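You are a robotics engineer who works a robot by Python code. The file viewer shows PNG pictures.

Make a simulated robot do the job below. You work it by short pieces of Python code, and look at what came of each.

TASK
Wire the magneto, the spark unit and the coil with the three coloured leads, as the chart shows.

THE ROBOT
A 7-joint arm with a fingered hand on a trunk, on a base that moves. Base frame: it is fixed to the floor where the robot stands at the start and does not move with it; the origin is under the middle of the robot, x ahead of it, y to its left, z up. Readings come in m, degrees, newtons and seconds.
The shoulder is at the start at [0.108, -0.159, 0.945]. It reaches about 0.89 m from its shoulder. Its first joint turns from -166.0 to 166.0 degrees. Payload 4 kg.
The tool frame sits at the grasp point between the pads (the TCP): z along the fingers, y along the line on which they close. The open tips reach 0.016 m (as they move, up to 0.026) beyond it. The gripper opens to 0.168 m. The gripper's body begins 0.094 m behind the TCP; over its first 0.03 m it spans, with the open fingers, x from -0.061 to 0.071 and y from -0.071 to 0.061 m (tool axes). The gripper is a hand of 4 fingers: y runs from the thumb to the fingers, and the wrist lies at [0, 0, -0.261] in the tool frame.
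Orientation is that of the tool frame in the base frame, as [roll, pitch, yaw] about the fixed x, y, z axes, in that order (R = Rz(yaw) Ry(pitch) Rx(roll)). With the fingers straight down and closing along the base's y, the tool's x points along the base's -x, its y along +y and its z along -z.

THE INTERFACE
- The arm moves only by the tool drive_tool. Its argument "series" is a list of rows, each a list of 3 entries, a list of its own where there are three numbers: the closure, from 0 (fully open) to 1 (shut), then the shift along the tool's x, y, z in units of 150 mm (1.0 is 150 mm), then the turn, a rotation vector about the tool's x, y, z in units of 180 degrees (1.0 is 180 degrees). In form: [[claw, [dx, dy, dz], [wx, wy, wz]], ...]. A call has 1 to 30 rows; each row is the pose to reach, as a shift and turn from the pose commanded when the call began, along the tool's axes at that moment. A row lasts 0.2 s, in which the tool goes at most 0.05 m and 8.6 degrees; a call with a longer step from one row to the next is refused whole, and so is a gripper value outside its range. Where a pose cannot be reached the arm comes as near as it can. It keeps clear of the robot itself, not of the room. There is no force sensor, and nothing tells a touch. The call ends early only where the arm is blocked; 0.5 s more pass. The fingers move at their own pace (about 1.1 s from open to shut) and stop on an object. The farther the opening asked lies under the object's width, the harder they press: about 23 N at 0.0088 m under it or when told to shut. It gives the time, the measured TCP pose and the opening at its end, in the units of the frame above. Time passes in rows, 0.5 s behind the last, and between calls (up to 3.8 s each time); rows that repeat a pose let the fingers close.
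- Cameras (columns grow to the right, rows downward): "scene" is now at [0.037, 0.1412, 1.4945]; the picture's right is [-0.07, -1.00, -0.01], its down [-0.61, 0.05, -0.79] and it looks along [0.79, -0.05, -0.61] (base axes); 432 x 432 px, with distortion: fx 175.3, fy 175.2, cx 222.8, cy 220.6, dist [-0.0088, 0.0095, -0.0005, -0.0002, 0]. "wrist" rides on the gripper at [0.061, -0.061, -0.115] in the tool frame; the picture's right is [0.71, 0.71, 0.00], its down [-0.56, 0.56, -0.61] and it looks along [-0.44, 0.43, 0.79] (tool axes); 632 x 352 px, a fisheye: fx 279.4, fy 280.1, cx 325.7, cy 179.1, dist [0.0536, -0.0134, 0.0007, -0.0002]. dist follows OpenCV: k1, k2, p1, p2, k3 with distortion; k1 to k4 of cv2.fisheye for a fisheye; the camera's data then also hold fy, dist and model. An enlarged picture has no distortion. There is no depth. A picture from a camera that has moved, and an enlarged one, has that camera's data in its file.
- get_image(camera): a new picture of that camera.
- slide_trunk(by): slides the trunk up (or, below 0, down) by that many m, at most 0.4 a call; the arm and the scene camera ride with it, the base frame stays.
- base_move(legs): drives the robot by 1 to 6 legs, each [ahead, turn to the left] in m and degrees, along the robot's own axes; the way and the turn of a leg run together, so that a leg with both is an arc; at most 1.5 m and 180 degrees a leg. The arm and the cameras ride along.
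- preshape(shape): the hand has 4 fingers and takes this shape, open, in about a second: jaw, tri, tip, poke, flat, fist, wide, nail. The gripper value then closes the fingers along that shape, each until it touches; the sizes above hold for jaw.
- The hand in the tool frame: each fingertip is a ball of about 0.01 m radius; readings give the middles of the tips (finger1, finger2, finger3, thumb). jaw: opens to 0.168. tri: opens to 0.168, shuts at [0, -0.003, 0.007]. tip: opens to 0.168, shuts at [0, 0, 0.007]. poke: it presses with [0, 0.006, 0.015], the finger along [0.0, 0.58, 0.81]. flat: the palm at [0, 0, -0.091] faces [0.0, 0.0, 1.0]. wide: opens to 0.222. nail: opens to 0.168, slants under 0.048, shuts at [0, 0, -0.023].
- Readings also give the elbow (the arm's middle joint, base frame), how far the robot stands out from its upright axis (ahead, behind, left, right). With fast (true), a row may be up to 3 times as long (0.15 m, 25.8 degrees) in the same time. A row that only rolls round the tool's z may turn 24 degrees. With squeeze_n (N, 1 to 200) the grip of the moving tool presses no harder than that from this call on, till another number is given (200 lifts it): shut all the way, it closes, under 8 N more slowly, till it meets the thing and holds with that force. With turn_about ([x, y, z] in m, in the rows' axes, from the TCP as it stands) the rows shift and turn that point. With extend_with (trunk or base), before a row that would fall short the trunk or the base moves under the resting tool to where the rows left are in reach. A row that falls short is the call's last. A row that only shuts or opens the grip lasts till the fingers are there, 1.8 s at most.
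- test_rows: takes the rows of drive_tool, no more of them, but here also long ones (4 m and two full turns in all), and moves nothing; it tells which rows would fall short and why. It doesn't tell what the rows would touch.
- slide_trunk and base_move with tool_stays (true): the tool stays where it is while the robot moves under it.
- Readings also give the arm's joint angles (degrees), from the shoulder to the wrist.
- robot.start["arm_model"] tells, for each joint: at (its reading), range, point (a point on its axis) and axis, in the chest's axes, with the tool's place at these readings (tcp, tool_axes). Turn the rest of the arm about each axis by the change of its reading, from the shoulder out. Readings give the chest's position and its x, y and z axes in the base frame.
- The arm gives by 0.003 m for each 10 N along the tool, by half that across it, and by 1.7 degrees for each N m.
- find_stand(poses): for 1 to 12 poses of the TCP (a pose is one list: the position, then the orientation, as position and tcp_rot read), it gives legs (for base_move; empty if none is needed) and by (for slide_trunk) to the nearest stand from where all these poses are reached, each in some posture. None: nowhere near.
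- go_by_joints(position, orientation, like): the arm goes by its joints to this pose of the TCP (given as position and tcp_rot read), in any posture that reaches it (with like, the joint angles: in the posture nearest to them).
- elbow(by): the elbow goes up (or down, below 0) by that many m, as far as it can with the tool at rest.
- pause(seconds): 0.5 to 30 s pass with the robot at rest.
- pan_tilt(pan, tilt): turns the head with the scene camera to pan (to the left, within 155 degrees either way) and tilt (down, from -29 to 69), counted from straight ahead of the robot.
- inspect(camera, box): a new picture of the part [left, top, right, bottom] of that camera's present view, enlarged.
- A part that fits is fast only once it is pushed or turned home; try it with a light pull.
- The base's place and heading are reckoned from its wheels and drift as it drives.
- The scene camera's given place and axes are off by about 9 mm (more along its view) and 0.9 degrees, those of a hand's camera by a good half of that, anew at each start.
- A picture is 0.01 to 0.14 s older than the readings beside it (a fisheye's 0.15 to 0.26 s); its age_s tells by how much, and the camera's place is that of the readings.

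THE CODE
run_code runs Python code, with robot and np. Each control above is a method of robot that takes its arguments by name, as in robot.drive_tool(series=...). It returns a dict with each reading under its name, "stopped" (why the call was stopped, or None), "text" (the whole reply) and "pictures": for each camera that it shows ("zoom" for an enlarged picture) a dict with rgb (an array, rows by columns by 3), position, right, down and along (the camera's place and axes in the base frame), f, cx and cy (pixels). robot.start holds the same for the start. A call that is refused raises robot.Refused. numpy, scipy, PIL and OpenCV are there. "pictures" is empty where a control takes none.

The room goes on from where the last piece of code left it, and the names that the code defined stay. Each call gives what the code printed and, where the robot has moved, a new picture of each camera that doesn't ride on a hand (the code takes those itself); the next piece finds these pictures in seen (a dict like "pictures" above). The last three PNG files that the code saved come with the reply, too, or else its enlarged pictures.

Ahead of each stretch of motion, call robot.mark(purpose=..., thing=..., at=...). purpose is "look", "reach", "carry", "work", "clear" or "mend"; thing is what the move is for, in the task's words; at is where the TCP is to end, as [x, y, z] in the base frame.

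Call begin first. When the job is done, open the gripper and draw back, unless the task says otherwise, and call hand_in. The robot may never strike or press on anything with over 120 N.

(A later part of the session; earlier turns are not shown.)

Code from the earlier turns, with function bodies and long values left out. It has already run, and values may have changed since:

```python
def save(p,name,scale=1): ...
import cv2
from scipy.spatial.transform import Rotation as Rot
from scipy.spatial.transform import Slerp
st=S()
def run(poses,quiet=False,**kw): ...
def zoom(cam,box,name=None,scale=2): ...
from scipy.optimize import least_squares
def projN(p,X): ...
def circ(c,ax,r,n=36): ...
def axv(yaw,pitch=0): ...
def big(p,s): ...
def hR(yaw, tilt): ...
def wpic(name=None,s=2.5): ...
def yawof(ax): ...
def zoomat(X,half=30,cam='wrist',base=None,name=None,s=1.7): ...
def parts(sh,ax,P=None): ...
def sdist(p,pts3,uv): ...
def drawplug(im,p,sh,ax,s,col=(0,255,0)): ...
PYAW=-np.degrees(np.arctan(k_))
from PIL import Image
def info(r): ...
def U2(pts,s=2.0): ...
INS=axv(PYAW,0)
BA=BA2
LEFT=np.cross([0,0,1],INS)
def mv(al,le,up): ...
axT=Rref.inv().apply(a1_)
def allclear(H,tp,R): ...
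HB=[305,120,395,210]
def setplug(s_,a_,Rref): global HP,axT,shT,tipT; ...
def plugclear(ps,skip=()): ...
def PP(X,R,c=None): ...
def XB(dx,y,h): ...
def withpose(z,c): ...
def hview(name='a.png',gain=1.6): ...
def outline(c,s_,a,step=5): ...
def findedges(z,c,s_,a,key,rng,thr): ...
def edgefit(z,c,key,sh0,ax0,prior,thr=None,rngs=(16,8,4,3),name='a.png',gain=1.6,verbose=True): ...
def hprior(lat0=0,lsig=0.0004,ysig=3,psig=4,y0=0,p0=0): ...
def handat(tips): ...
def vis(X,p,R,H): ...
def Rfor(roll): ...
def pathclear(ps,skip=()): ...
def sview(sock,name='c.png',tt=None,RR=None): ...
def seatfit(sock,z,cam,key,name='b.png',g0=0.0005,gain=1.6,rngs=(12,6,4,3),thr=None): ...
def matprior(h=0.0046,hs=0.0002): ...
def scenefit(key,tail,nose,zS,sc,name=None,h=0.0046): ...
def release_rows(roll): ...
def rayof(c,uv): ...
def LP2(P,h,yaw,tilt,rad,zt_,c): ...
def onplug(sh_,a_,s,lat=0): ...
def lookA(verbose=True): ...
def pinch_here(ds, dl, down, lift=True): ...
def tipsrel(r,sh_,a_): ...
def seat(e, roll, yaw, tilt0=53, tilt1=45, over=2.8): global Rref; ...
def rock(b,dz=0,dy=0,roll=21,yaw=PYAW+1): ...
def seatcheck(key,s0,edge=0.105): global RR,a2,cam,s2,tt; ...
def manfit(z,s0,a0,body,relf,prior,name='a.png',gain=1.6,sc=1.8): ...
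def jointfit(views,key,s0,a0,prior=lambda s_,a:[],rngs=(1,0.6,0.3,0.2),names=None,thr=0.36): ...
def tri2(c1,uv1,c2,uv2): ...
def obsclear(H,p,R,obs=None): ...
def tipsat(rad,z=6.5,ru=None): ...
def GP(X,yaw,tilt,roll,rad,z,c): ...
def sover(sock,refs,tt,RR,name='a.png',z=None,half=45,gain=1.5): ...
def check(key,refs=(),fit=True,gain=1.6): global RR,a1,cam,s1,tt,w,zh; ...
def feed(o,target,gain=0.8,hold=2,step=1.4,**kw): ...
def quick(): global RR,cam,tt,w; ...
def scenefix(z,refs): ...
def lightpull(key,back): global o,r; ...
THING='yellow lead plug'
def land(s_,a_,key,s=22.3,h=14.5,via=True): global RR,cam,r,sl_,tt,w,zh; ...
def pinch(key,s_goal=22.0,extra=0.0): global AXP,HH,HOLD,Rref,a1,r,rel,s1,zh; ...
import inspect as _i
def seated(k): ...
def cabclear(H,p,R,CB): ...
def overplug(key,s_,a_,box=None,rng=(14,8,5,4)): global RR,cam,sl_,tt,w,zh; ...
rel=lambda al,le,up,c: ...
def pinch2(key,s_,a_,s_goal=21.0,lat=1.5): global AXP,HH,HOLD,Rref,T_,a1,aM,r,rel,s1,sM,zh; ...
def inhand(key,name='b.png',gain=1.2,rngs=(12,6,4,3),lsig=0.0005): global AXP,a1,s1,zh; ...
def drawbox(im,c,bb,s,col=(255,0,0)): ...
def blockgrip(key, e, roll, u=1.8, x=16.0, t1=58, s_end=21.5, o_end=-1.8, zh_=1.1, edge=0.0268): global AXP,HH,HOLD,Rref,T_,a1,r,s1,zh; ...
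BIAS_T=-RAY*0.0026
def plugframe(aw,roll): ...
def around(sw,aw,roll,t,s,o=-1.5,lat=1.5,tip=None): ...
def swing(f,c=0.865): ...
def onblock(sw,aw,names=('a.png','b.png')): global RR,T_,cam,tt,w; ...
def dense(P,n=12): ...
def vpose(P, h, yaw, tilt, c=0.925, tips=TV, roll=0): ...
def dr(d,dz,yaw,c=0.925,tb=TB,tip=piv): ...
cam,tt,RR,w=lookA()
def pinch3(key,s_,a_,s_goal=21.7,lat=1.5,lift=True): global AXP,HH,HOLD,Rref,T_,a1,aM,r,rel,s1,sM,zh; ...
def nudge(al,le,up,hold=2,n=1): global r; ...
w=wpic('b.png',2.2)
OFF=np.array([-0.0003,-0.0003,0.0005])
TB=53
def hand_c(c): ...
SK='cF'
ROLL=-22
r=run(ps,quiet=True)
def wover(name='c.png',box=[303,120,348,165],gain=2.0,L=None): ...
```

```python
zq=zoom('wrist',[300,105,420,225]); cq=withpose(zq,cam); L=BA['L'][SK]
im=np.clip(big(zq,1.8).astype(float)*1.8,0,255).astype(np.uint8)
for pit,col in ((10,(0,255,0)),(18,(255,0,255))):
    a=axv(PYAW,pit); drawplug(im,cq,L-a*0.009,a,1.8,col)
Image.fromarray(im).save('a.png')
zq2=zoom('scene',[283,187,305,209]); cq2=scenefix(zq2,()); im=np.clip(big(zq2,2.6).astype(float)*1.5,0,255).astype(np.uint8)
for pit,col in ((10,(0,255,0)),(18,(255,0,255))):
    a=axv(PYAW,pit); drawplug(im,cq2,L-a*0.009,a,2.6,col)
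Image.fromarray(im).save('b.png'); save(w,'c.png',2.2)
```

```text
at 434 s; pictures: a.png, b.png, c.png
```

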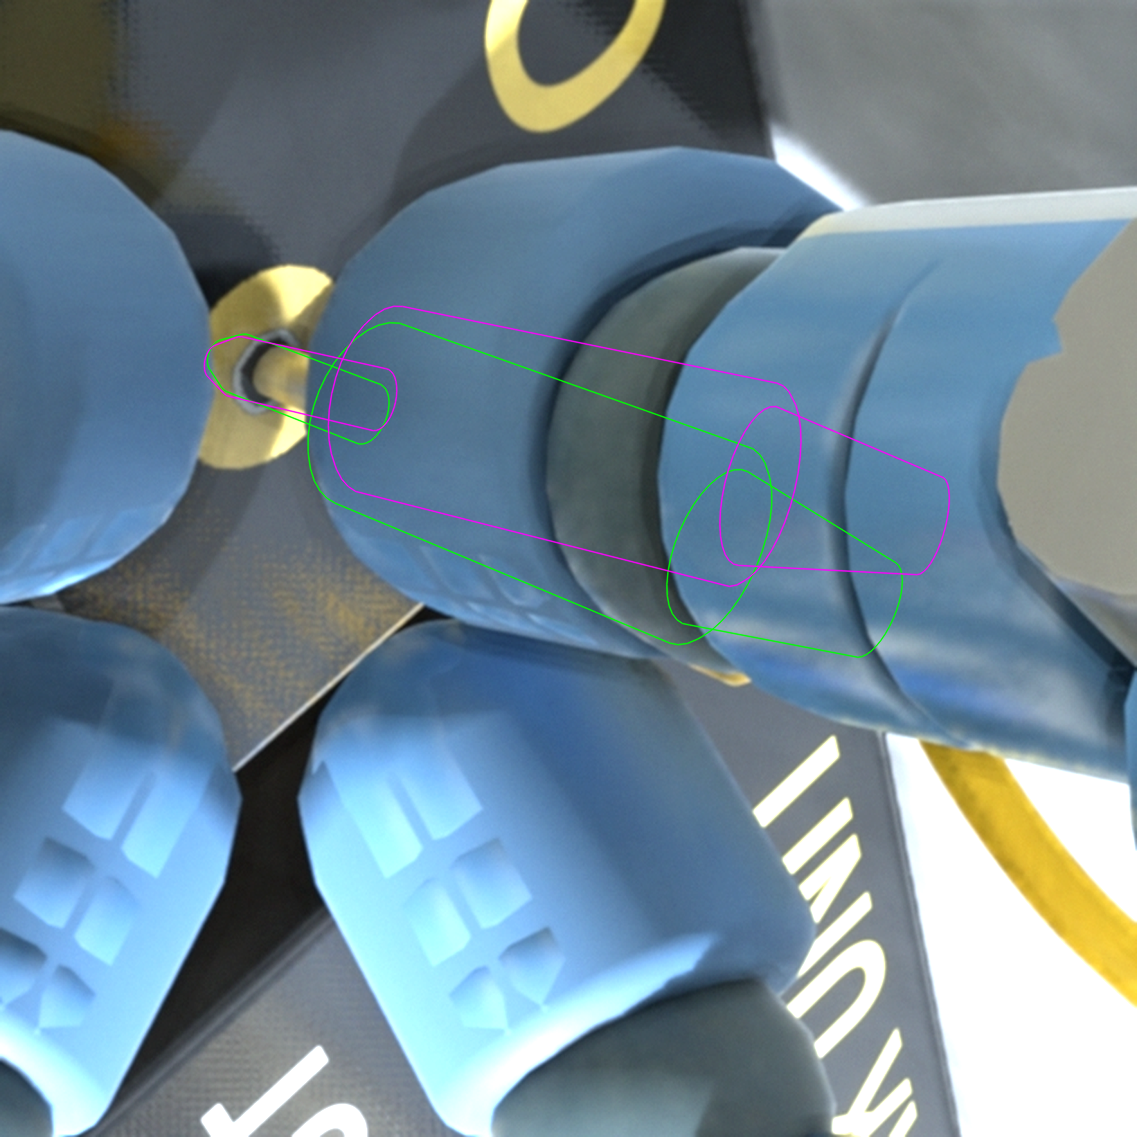

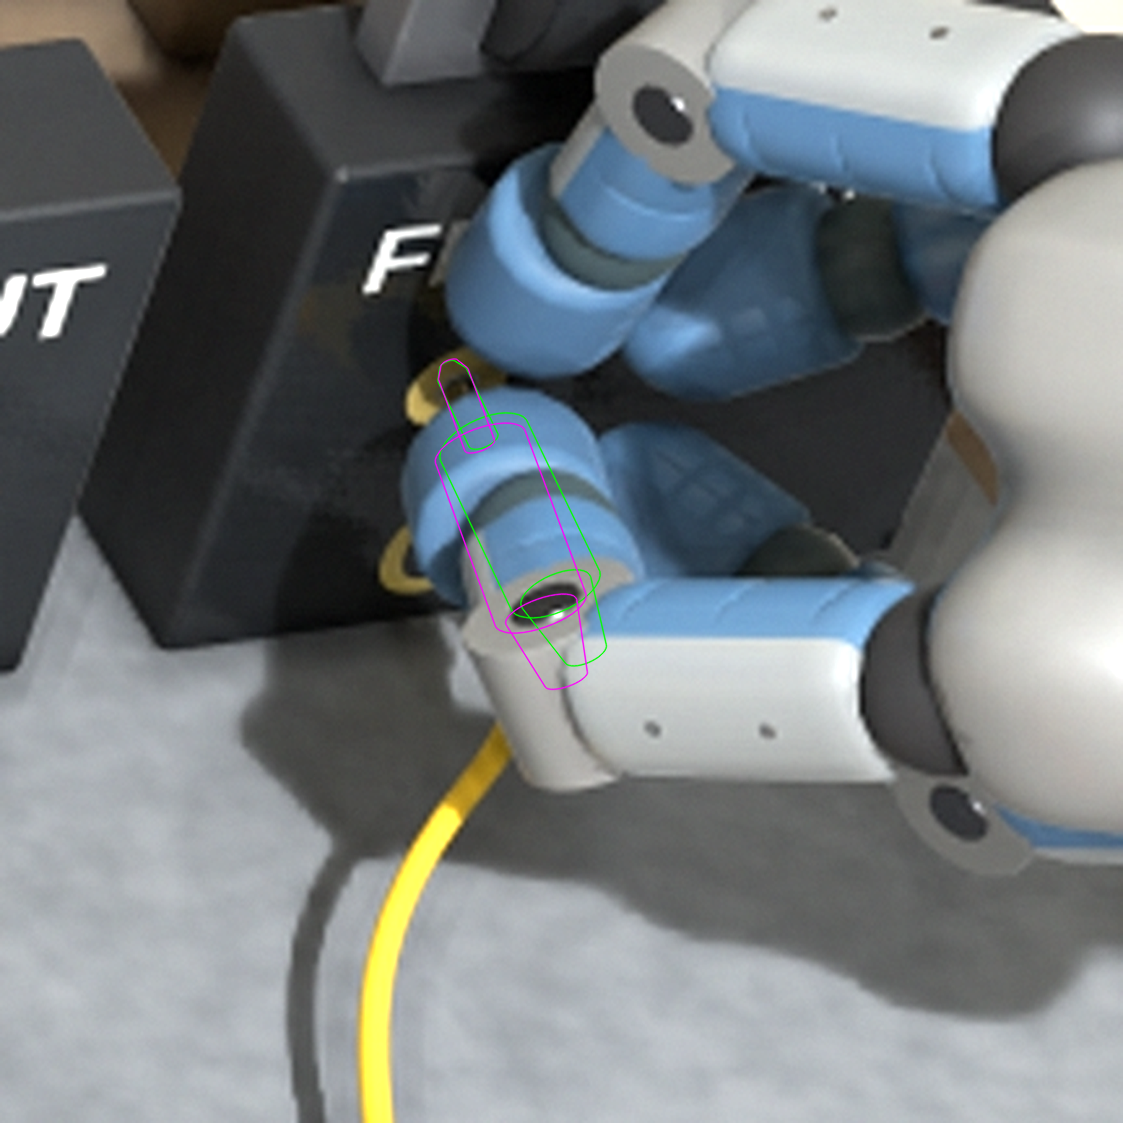

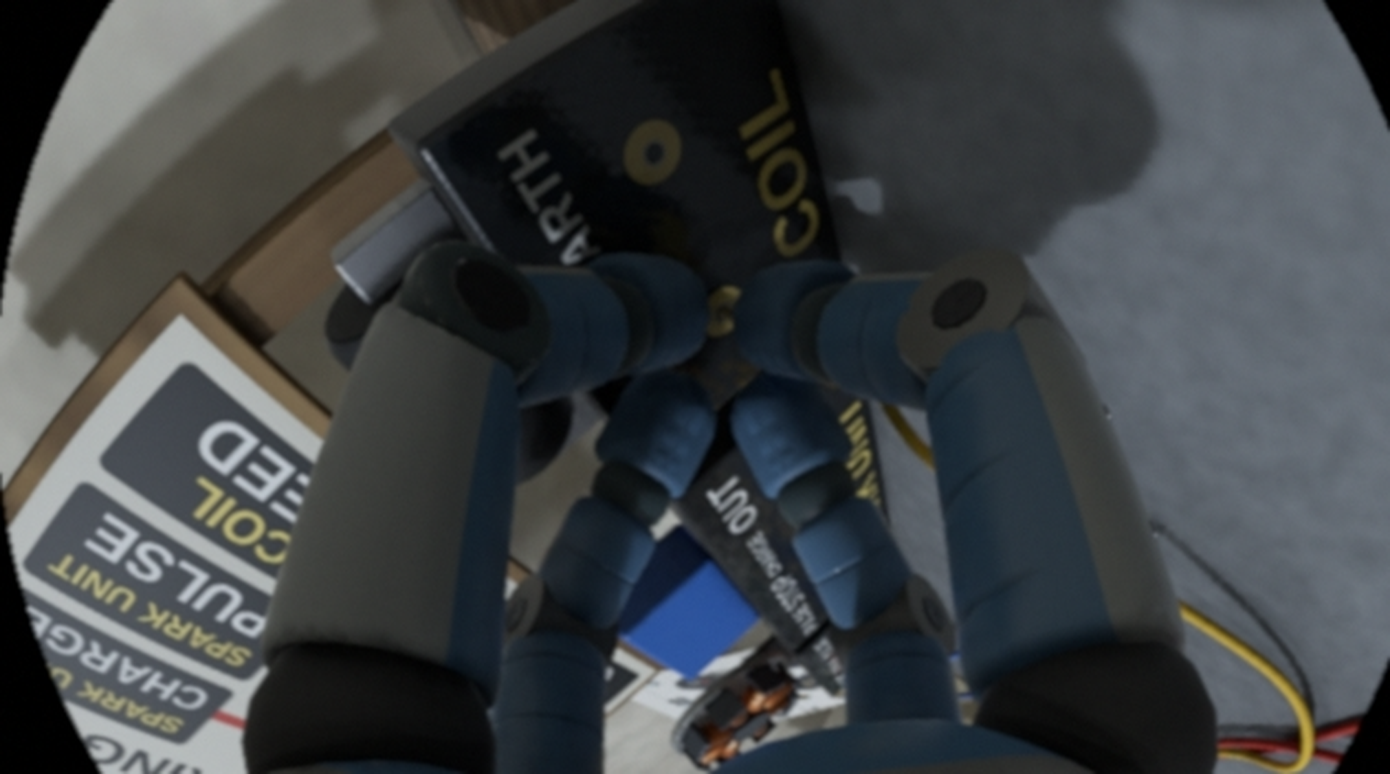

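```python
T_=np.array(r['fingertips']); print(allclear(handat(T_+BIAS_T),tt,RR),allclear(handat(tipsat(23.2,6.8)+BIAS_T),tt,RR))
Ur=Rot.from_euler('x',-ROLL,degrees=True).apply([0,0,1.]); p0=st.p.copy(); Pv=p0+st.R.apply([0.0116,0.0116,0.0068])
def tl(t,d,c): R=st.R*(hR(0,TB).inv()*hR(0,t)); return (Pv+d-R.apply([0.0116,0.0116,0.0068]),R,c)
rows=[tl(TB+2,mv(-1.2,0,0)+Ur*0.0012,st.c),tl(TB+6,mv(-2.6,0,0)+Ur*0.0015,0.837),tl(TB+9,mv(-3.2,0,0)+Ur*0.001,0.837)]; rows+=[rows[-1]]
print([allclear(hand_c(c),p,R) for p,R,c in rows])
robot.mark(purpose='work',thing=THING+', gripping it at its middle in the socket',at=list(rows[-1][0]))
HOLD=None; r=run(rows,quiet=True,squeeze_n=200); info(r)
def hanging(key,sw,aw,names=('a.png','b.png'),rg=30):
    global cam,tt,RR,w,T_,zq,cq,zq2,cq2
    T_=np.array(r['fingertips']); cam,tt,RR,w=lookA(); L=BA['L'][SK]
    zq=zoom('wrist',[300,110,410,220]); cq=withpose(zq,cam); zq2=zoomat(L-INS*0.02,8,'scene'); cq2=scenefix(zq2,())
    def pr(s_,a): d=s_+a*((L-s_)@INS)/(a@INS)-L; return [d@LEFT/0.0003,(d[2]+0.0002)/0.0003,((s_-L)@INS+0.009)/0.003]
    try: sw,aw=jointfit([(zq,cq,rg,0.15),(zq2,cq2,6,0.5)],key,sw,aw,prior=pr,names=list(names),rngs=(1,0.8,0.5,0.3,0.2,0.1))
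    except Exception as e: print('no fit',e); save(zq,names[0],1.7); save(zq2,names[1],2)
    print('shoulder gap',round((L-sw)@INS*1e3,1))
    for t in T_[:2]: X=tt+RR.apply(t+BIAS_T); d=X-sw; s=-d@aw; print('true s',round(s*1e3,1),'dist',round(np.linalg.norm(d+aw*s)*1e3,1),((d+aw*s)*1e3).round(1))
    print(allclear(handat(T_+BIAS_T),tt,RR)); return sw,aw
aw=axv(PYAW+2,11); sw,aw=hanging('y',L-aw*0.009,aw)
```

```text
{'coilbox': np.float64(1.7), 'coil': np.float64(13.8)} {'coilbox': np.float64(-0.5), 'coil': np.float64(9.5)}
[{'coilbox': np.float64(3.7), 'coil': np.float64(13.6)}, {'coilbox': np.float64(5.4), 'coil': np.float64(14.3)}, {'table': np.float64(19.2), 'coilbox': np.float64(7.7), 'coil': np.float64(16.3)}, {'table': np.float64(19.2), 'coilbox': np.float64(7.7), 'coil': np.float64(16.3)}]
435.4 err [-1.1 -0.4  0.2] rot [-0.   0.3  0.1] w 0.0275 h [41.3 53.7 79.4 67.4] [[22.7, 0.6, 6.5], [0.2, 22.3, 5.9], [-22.8, -0.3, 7.2], [0.4, -23.6, 6.7]]
n 27 rings 1 y -0.139 0.067 shift [ 0.61  0.14 -0.44] sd [0.33 0.13 0.27] rot [0.29 0.27 0.15] rms 0.91
true-cmd [-0.08  0.59 -0.23] [0.27 0.47 0.15]
sh [1045.2  -78.2  846.2] h 43.0 yaw,pitch [3.7 6.8] n [32, 0]
shoulder gap 10.1
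true s 25.6 dist 11.8 [  0.6 -11.7   1.4]
true s 21.9 dist 21.6 [-2.7 16.7 13.5]
{'table': np.float64(19.9), 'coilbox': np.float64(7.5), 'coil': np.float64(16.7)}
at 435 s; pictures: scene, a.png, b.png
```

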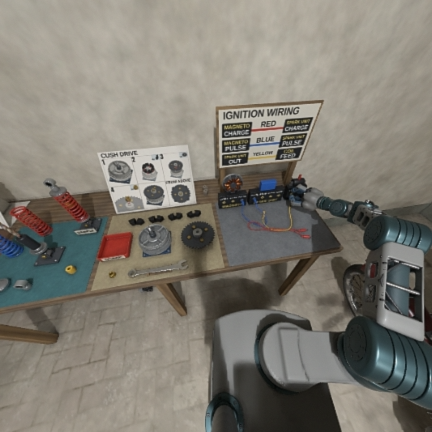

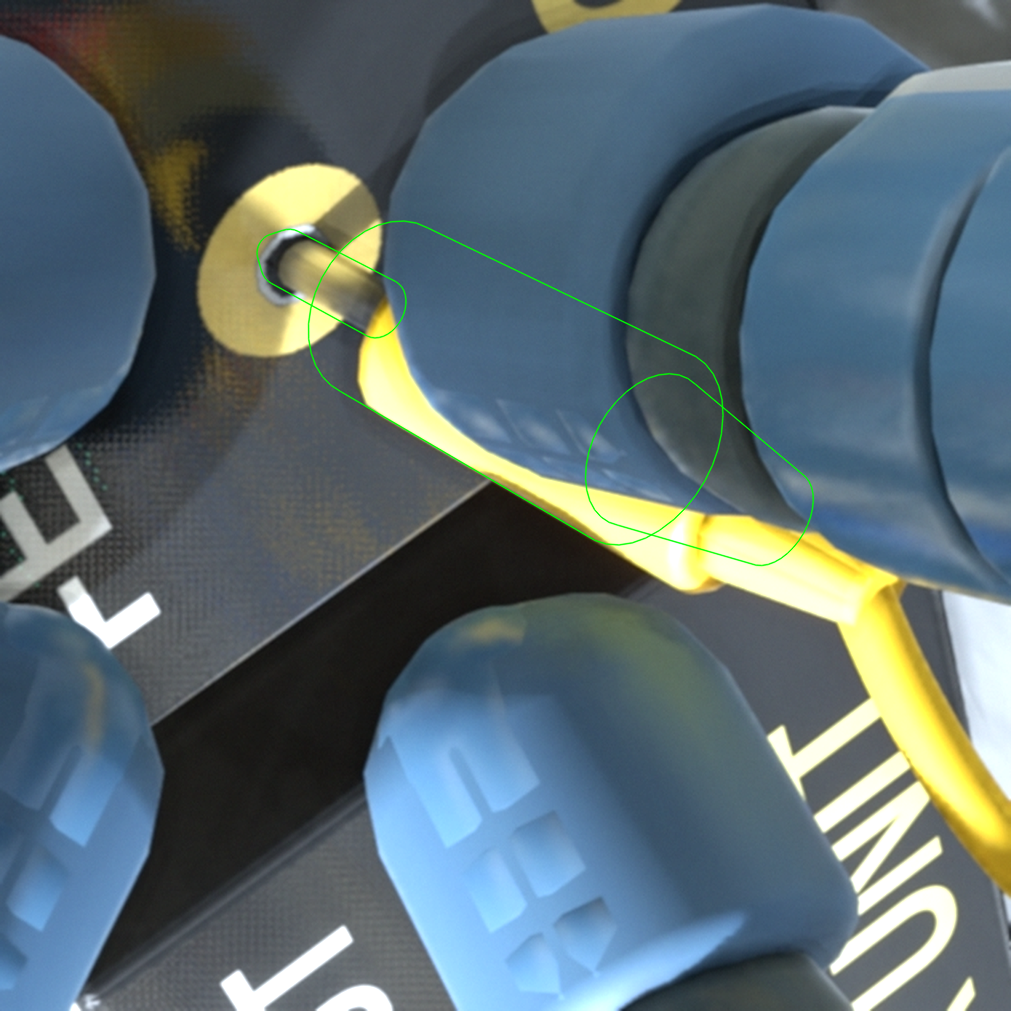

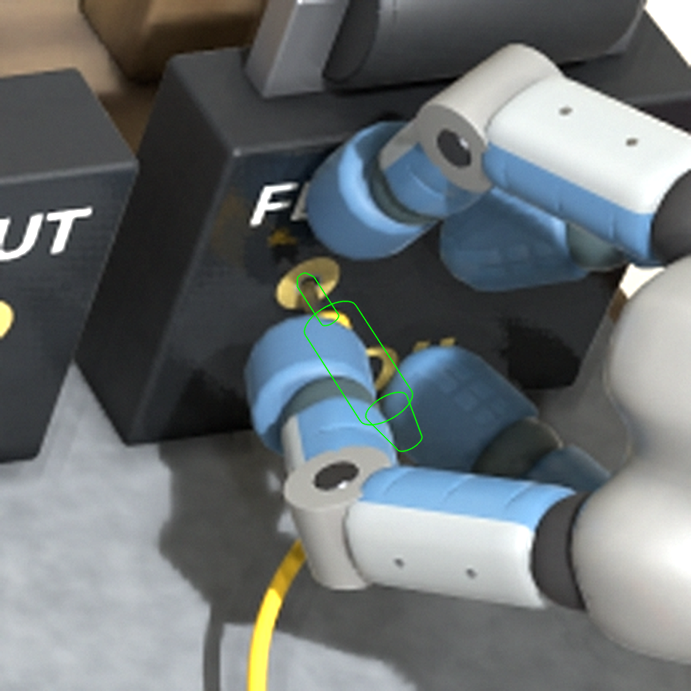

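```python
def manfit2(views,s0,a0,prior,names=('a.png','b.png'),gain=1.5):
    def f(x):
        s_,a=x[:3]*1e-3,axv(*x[3:]); out=[]
        for z,c,pts,sc,sg in views:
            mm=np.linalg.norm(s_-c['position'])/c['f']*1e3
            for part,U in zip(parts(s_,a),pts):
                if len(U): out.append(sdist(c,part,U2(U,sc))*mm/sg)
        return np.r_[np.concatenate(out),prior(s_,a)]
    x0=np.r_[s0*1e3,yawof(a0),np.degrees(np.arcsin(a0[2]))]; so=least_squares(lambda d_:f(x0+d_-1),np.ones(5),diff_step=1e-2); x=x0+so.x-1; s_,a=x[:3]*1e-3,axv(*x[3:])
    print('sh',x[:3].round(2),'yaw,pitch',x[3:].round(1),'sd',np.sqrt(np.diag(np.linalg.inv(so.jac.T@so.jac))).round(2),'rms',round(float(np.std(so.fun)),2))
    for (z,c,pts,sc,sg),n in zip(views,names): im=np.clip(big(z,sc).astype(float)*gain,0,255).astype(np.uint8); drawplug(im,c,s_,a,sc); Image.fromarray(im).save(n)
    return s_,a
def pr(s_,a): d=s_+a*((L-s_)@INS)/(a@INS)-L; return [d@LEFT/0.0004,(d[2]+0.0002)/0.0004]
aw=axv(PYAW,12)
sw,aw=manfit2([(zq,cq,([(385,303),(365,335),(358,375),(366,402),(430,440),(500,481),(600,540),(680,587),(700,592)],[(730,587),(790,606),(845,621),(875,605),(897,578)],[(330,243),(378,274),(310,300),(360,325)]),1.6,0.15),(zq2,cq2,([(335,313),(350,321)],[],[]),1.6,0.5)],L-aw*0.012,aw,pr)
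print('gap',(L-sw)@INS*1e3,'axis at face',((sw+aw*((L-sw)@INS)/(aw@INS)-L)*1e3).round(2))
for t in T_[:2]: X=tt+RR.apply(t+BIAS_T); d=X-sw; s=-d@aw; print('true s',round(s*1e3,1),'dist',round(np.linalg.norm(d+aw*s)*1e3,1),((d+aw*s)*1e3).round(1))
```

```text
sh [1043.21  -76.16  844.71] yaw,pitch [-4.6 10.3] sd [0.44 0.29 0.1  0.98 0.5 ] rms 1.15
gap 12.159905496718414 axis at face [ 0.    0.25 -0.9 ]
true s 21.1 dist 17.5 [ -2.  -17.    3.6]
true s 20.7 dist 20.0 [-2.  11.6 16.1]
at 435 s; pictures: a.png, b.png
```

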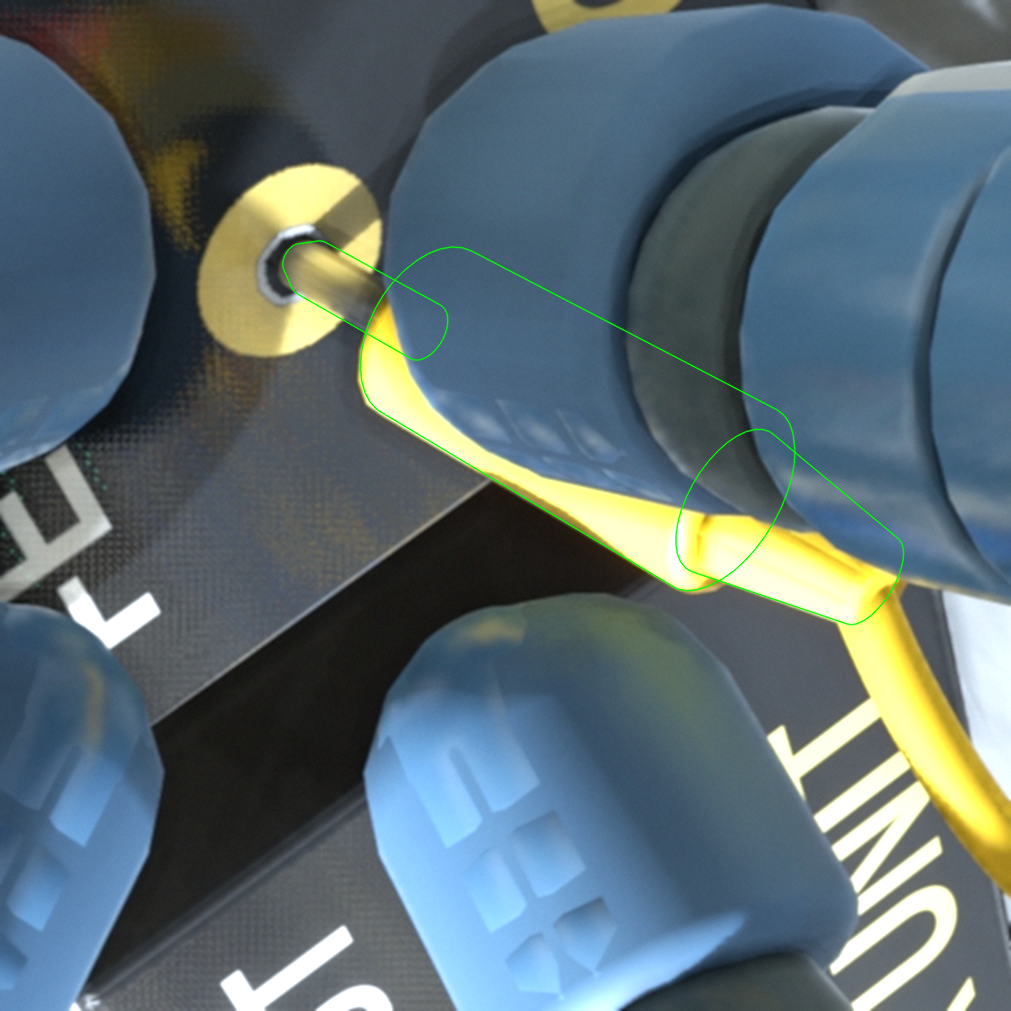

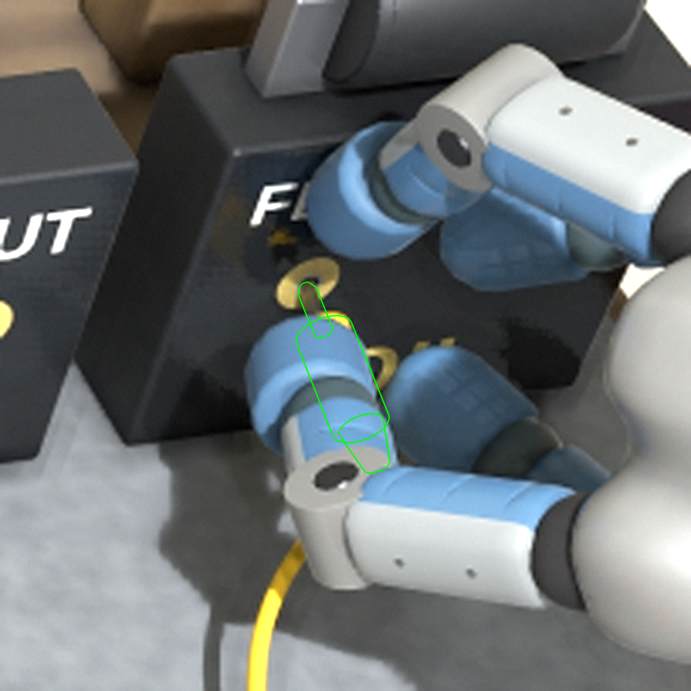

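```python
TCL=np.array([9.7,9.7,5.9])*1e-3
for roll,t in ((-22,52),(-16,54),(-12,56)):
    p,R=around(sw,aw,roll,t,20,o=-1.5,lat=1.6,tip=TCL); H=hand_c(0.812); print(roll,t,allclear(H,p,R),round(np.degrees((R*RR.inv()).magnitude()),1))
ROLL=-15; pF,RF=around(sw,aw,ROLL,54.5,20,o=-1.5,lat=1.6,tip=TCL); e1=np.array([-0.2,0.5,0.5])*1e-3; sq=Slerp([0,1],Rot.concatenate([st.R,RF])); p0=st.p.copy(); pT=pF-e1
Uq=plugframe(aw,ROLL).apply([0,0,1.]); rows=[(p0+(pT-p0)*f+Uq*u*1e-3,sq(min(1,f*1.3)),0.812) for f,u in ((0.12,1.2),(0.42,1.0),(0.75,1),(1,1.5),(1,1.5),(1,1.5))]
for p,R,c in rows[:4]:
    print([round(float(np.linalg.norm(np.cross(p+e1+R.apply(t+BIAS_T)-sw,aw)))*1e3,1) for t in tipsat(25.3,7)[:2]],allclear(hand_c(c),p+e1,R))
```

```text
-22 52 {'table': np.float64(4.5), 'coilbox': np.float64(7.2)} 2.2
-16 54 {'table': np.float64(6.9), 'coilbox': np.float64(8.6)} 7.7
-12 56 {'table': np.float64(7.8), 'coilbox': np.float64(9.6)} 12.1
[19.1, 20.8] {'table': np.float64(18.4), 'coilbox': np.float64(7.6), 'coil': np.float64(15.7)}
[18.4, 18.5] {'table': np.float64(14.8), 'coilbox': np.float64(8.2), 'coil': np.float64(19.0)}
[18.3, 17.5] {'table': np.float64(11.1), 'coilbox': np.float64(8.9)}
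[18.0, 18.2] {'table': np.float64(8.6), 'coilbox': np.float64(9.2)}
at 435 s; pictures: none, as the robot has not moved
```

```python
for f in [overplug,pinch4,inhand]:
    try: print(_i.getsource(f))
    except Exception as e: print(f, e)
print(BIAS_T,OFF,HB,ROLL,st.p,st.c,pT,[ (np.round(a[0],4),round(a[2],3)) for a in rows])
zoom('scene',[230,175,320,265],'a.png',2.8); wpic('b.png',2)
```

```text
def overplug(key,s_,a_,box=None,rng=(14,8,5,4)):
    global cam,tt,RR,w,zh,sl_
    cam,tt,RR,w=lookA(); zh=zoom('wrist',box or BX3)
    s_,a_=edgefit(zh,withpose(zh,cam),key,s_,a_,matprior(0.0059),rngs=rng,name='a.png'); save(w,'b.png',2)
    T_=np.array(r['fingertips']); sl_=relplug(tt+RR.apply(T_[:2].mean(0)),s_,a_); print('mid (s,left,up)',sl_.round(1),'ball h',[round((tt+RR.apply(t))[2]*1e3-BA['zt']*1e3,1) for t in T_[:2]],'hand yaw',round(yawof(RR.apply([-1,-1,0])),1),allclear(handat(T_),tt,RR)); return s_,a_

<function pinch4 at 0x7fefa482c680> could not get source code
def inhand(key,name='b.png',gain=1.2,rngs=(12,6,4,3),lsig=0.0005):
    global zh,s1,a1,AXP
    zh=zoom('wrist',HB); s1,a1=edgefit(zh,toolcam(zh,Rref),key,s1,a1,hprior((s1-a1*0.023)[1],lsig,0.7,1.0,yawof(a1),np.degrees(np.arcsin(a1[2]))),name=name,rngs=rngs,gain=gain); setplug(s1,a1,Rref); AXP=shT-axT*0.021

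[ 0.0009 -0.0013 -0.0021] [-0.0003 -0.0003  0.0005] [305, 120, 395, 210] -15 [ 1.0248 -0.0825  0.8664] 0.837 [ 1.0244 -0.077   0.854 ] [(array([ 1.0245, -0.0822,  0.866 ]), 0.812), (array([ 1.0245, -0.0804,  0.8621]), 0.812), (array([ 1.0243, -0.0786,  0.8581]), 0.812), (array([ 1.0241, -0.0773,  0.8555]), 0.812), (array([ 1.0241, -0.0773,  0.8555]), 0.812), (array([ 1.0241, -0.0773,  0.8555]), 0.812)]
at 435 s; pictures: a.png, b.png
```

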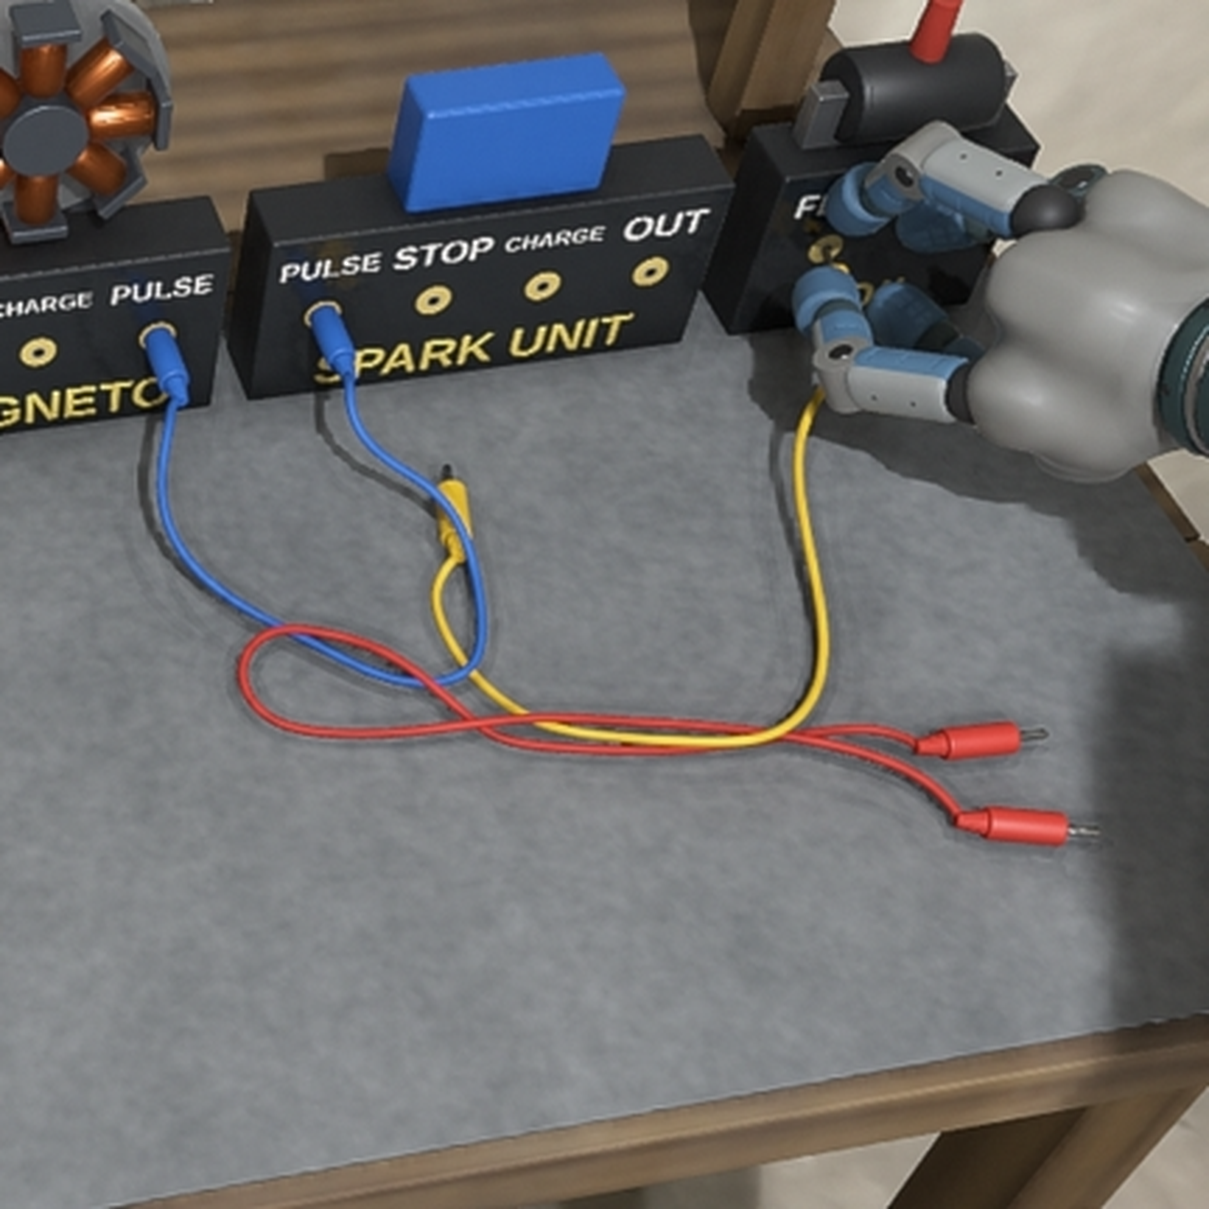

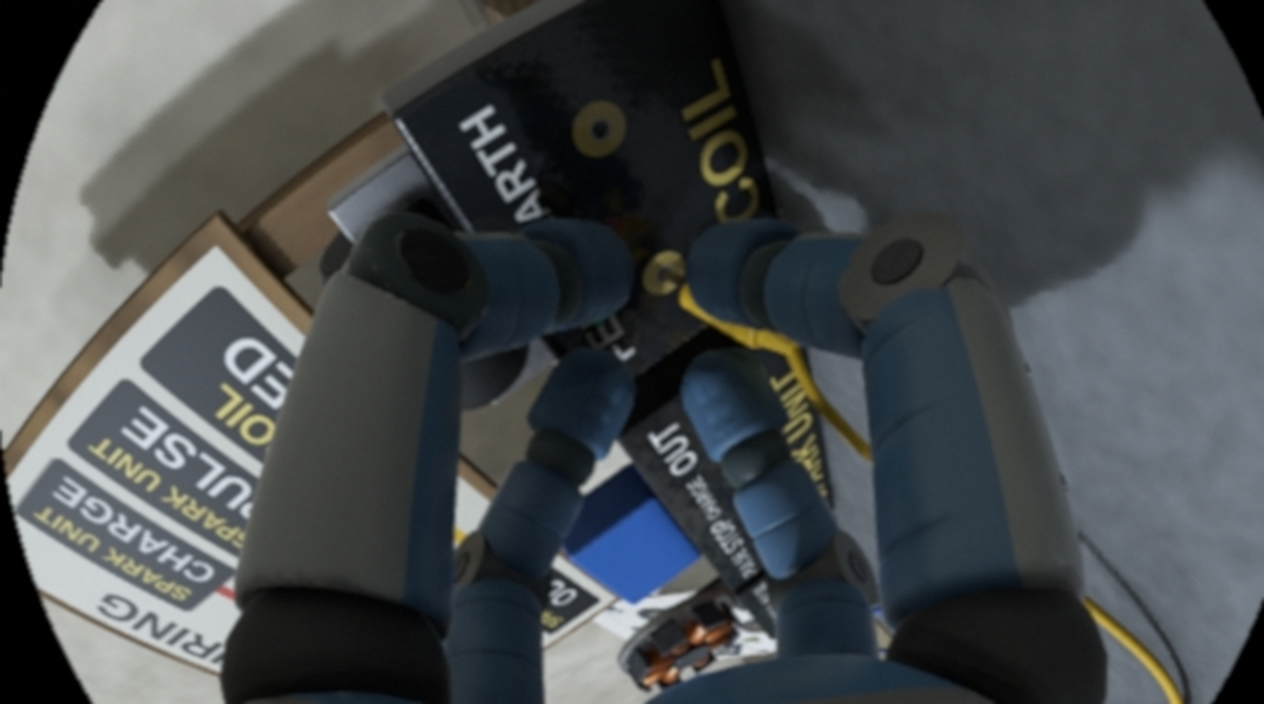

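```python
robot.mark(purpose='mend',thing='yellow lead plug, grip anew at the coil FEED socket',at=list(pT))
r=run(rows,quiet=True); info(r)
sw2,aw2=hanging('y',sw,aw,rg=20)
save(w,'c.png',2)
```

```text
436.7 err [-0.5  0.   0.6] rot [ 0.2 -0.  -0.1] w 0.0312 h [30.4 39.5 70.2 61.5] [[25.2, -0.6, 6.2], [-0.5, 25.1, 7.1], [-25.3, 0.1, 7.4], [-0.5, -25.6, 7.4]]
n 23 rings 4 y -0.139 0.09 shift [0.09 1.13 0.66] sd [0.28 0.12 0.3 ] rot [0.01 0.04 0.08] rms 0.57
true-cmd [-0.43  1.17  0.57] [ 0.33 -0.02  0.13]
sh [1044.1  -75.7  844.6] h 41.4 yaw,pitch [-9.5 13.3] n [133, 31]
shoulder gap 11.2
true s 23.3 dist 19.5 [ -1.9 -18.7  -5. ]
true s 25.1 dist 16.9 [ 1.6 16.2  4.5]
{'table': np.float64(8.5), 'coilbox': np.float64(8.6)}
at 437 s; pictures: scene, a.png, b.png, c.png
```

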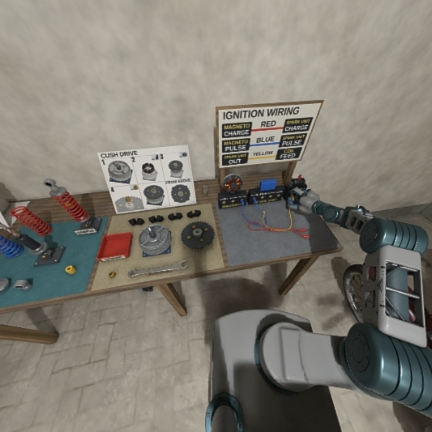

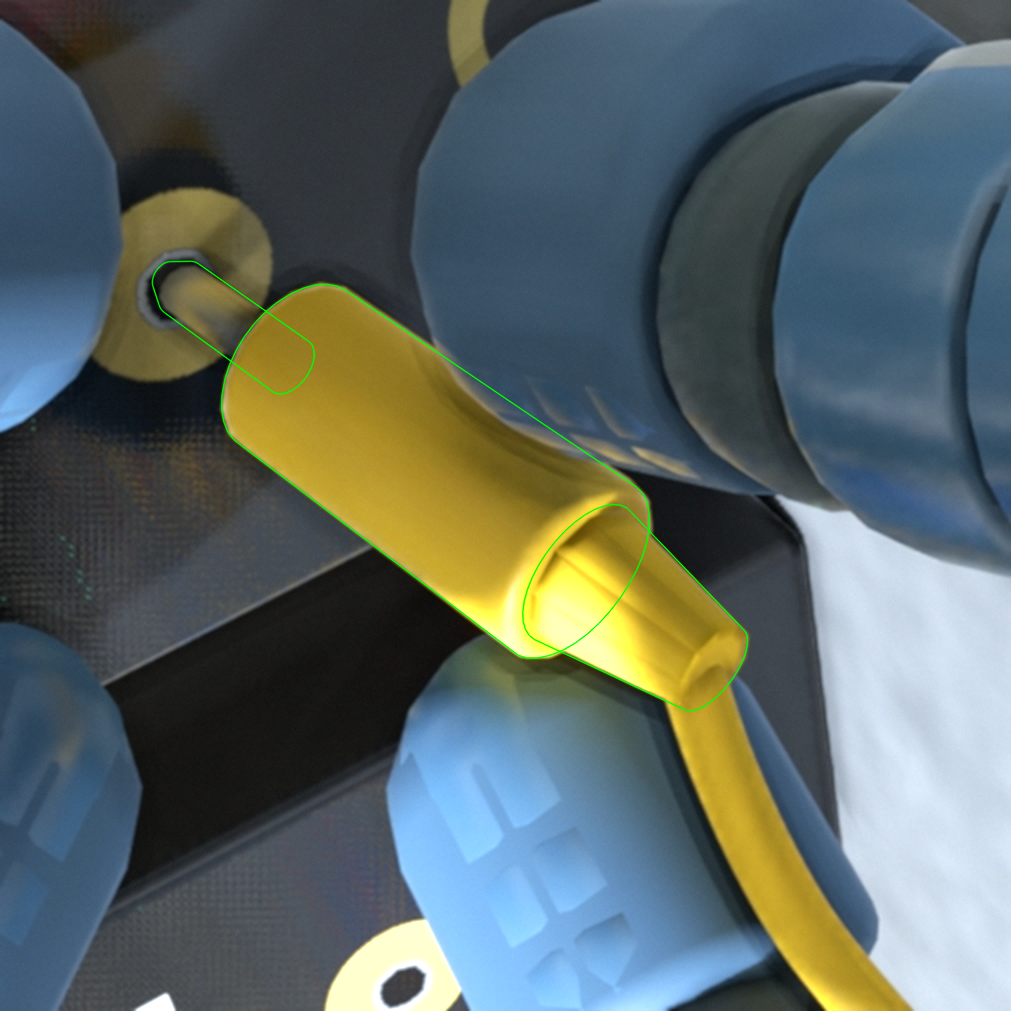

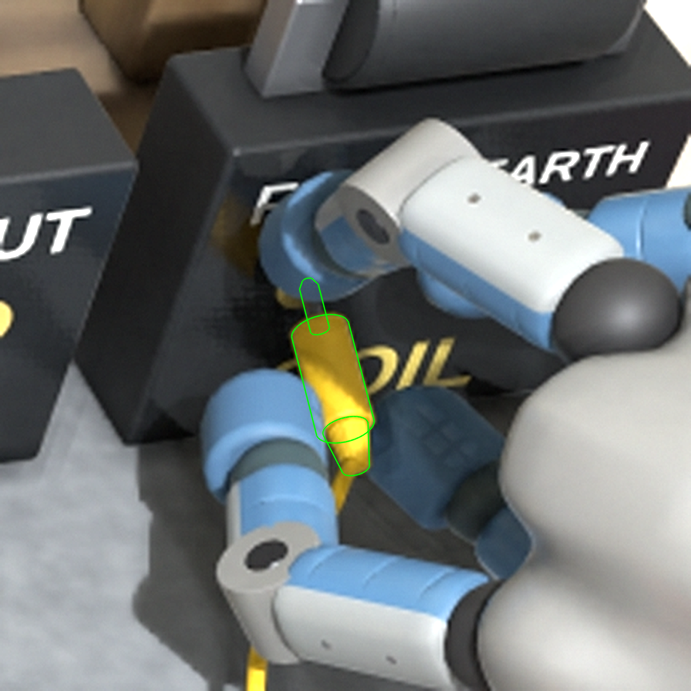

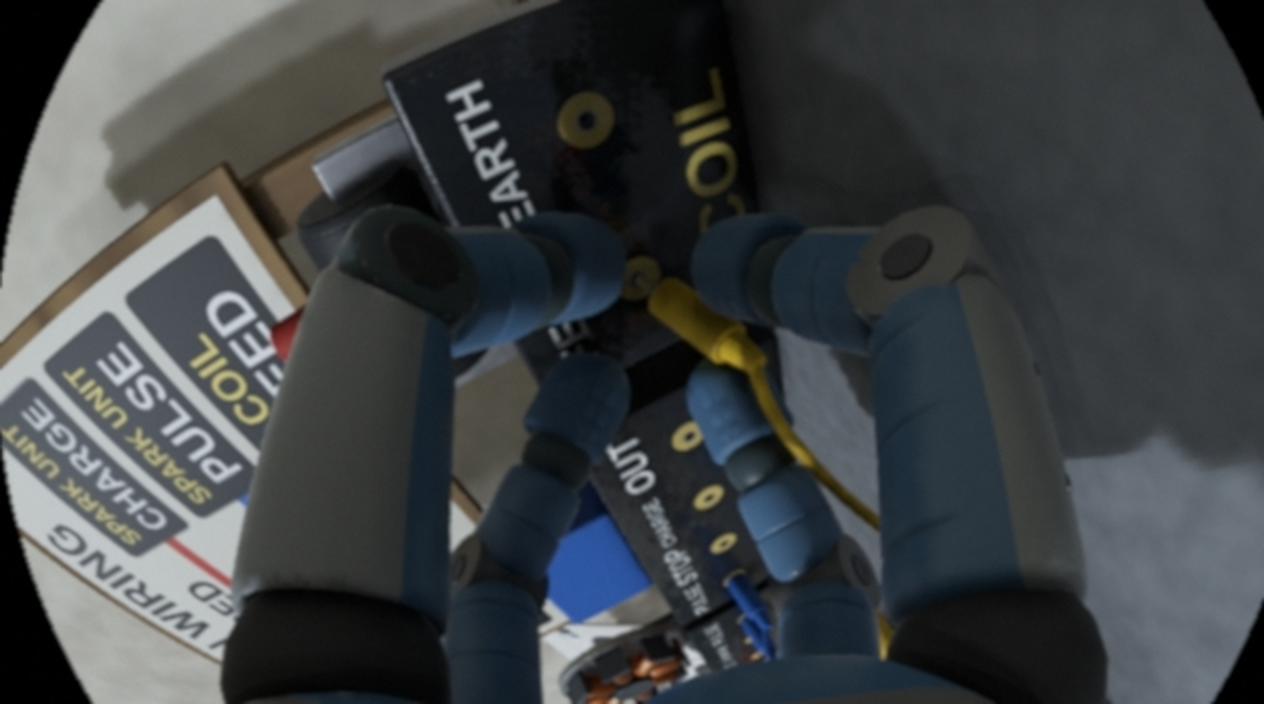

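```python
sw,aw=sw2,aw2
for rad in (22.5,21.5,20.5):
    tp_=T_[:2].copy(); tp_[0,0]=rad*1e-3; tp_[1,1]=rad*1e-3
    M=tt+RR.apply(tp_.mean(0)+BIAS_T); F=plugframe(aw,ROLL)
    print(rad,(F.inv().apply(M-sw)*1e3).round(2),[ (F.inv().apply(tt+RR.apply(t+BIAS_T)-sw)*1e3).round(1) for t in tp_])
print(np.degrees((F.inv()*RR*hR(0,54.5).inv()).as_rotvec()).round(1))
print(HOLD, TCL)
```

```text
22.5 [-23.03  -1.22   1.55] [array([-22.3, -17.5,   1.4]), array([-23.8,  15.1,   1.7])]
21.5 [-22.58  -1.21   2.09] [array([-21.8, -16.8,   2. ]), array([-23.3,  14.4,   2.2])]
20.5 [-22.13  -1.19   2.64] [array([-21.4, -16.1,   2.6]), array([-22.8,  13.7,   2.7])]
[1.4 4.2 3.9]
None [0.0097 0.0097 0.0059]
at 437 s; pictures: none, as the robot has not moved
```

```python
F=plugframe(aw,ROLL); d=F.apply(np.array([1.8,1.1,-2.3])*1e-3); p0=st.p.copy()
r=run([(p0+d*0.6,st.R,0.815),(p0+d,st.R,0.825),(p0+d,st.R,0.835),(p0+d,st.R,0.835)],quiet=True); info(r)
sw2,aw2=hanging('y',sw,aw,rg=12)
for rad in (21.5,):
    tp_=T_[:2].copy(); tp_[0,0]=rad*1e-3; tp_[1,1]=rad*1e-3
    M=tt+RR.apply(tp_.mean(0)+BIAS_T); F=plugframe(aw2,ROLL)
    print(rad,(F.inv().apply(M-sw2)*1e3).round(2))
```

```text
437.8 err [-0.7  1.  -0.1] rot [ 0.3  0.  -0.1] w 0.028 h [29.7 38.  66.6 58.4] [[23.4, -0.5, 5.9], [-0.4, 23.7, 6.5], [-23.0, 0.2, 6.1], [-0.4, -23.5, 7.1]]
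n 25 rings 4 y -0.139 0.09 shift [ 0.19 -0.65  0.61] sd [0.27 0.11 0.29] rot [0.02 0.08 0.07] rms 0.52
Traceback (most recent call last):
  File "code267", line 3, in <module>
    sw2,aw2=hanging('y',sw,aw,rg=12)
            ~~~~~~~^^^^^^^^^^^^^^^^^
  File "code259", line 10, in hanging
    T_=np.array(r['fingertips']); cam,tt,RR,w=lookA(); L=BA['L'][SK]
                                              ~~~~~^^
  File "code173", line 8, in lookA
    cam,tt,RR=locateM([w]+[zoom('wrist',b) for b in boxes],verbose=verbose)
              ~~~~~~~^^^^^^^^^^^^^^^^^^^^^^^^^^^^^^^^^^^^^^^^^^^^^^^^^^^^^^
  File "code123", line 21, in locateM
    return c,c['position']-Rm@T,Rot.from_matrix(Rm)
                                ~~~~~~~~~~~~~~~^^^^
ValueError: Expected `matrix` to have shape (3, 3) or (N, 3, 3), got (3,)
at 438 s; pictures: scene, 1150_zoom.png, 1151_zoom.png, 1152_zoom.png
```

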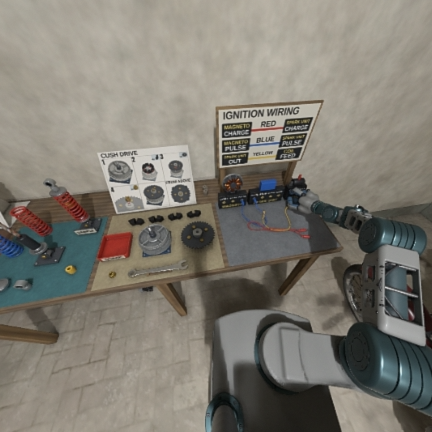

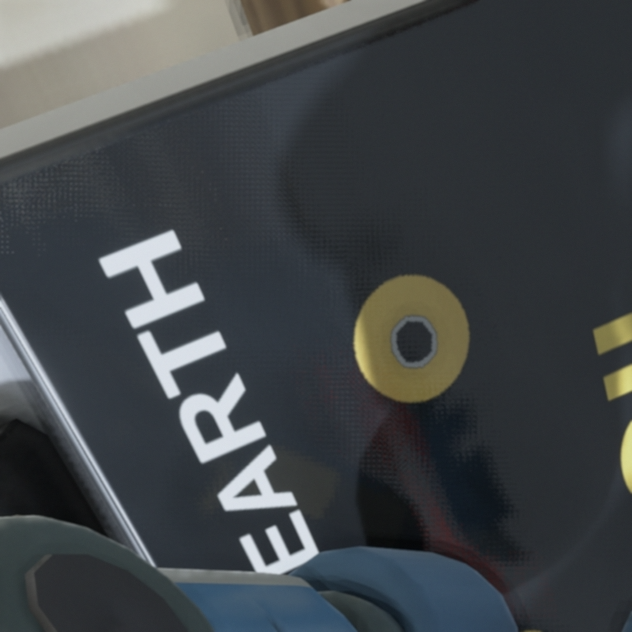

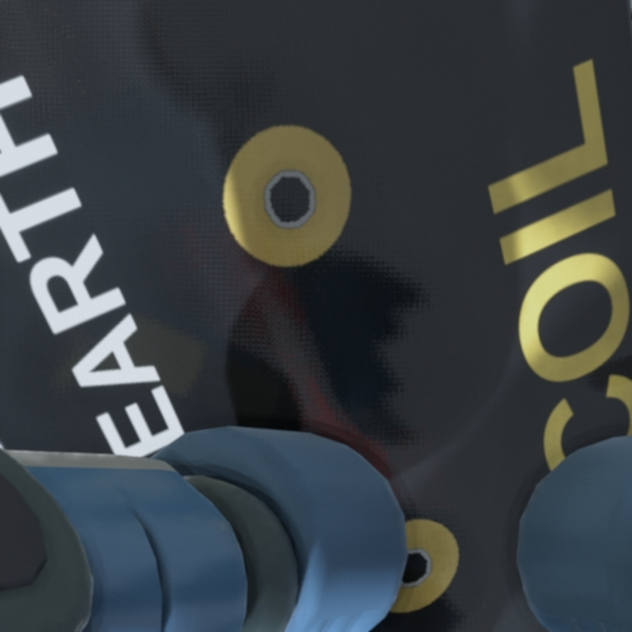

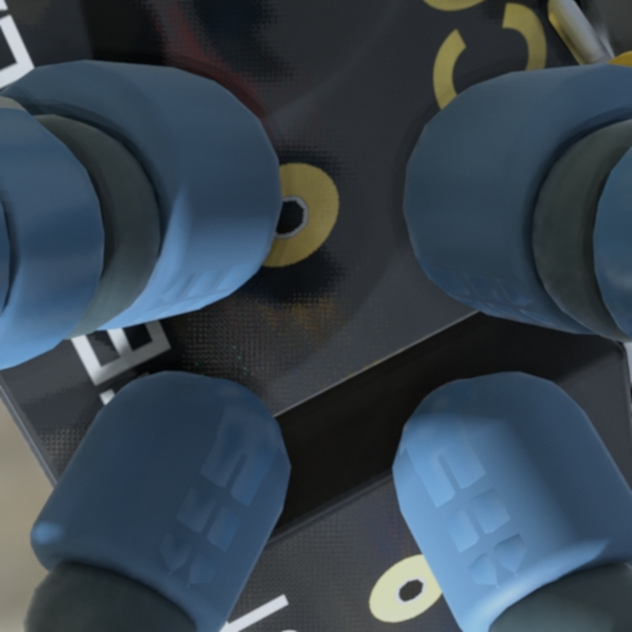

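```python
zoom('scene',[230,175,320,265],'a.png',2.8); wpic('b.png',2)
```

```text
at 438 s; pictures: a.png, b.png
```

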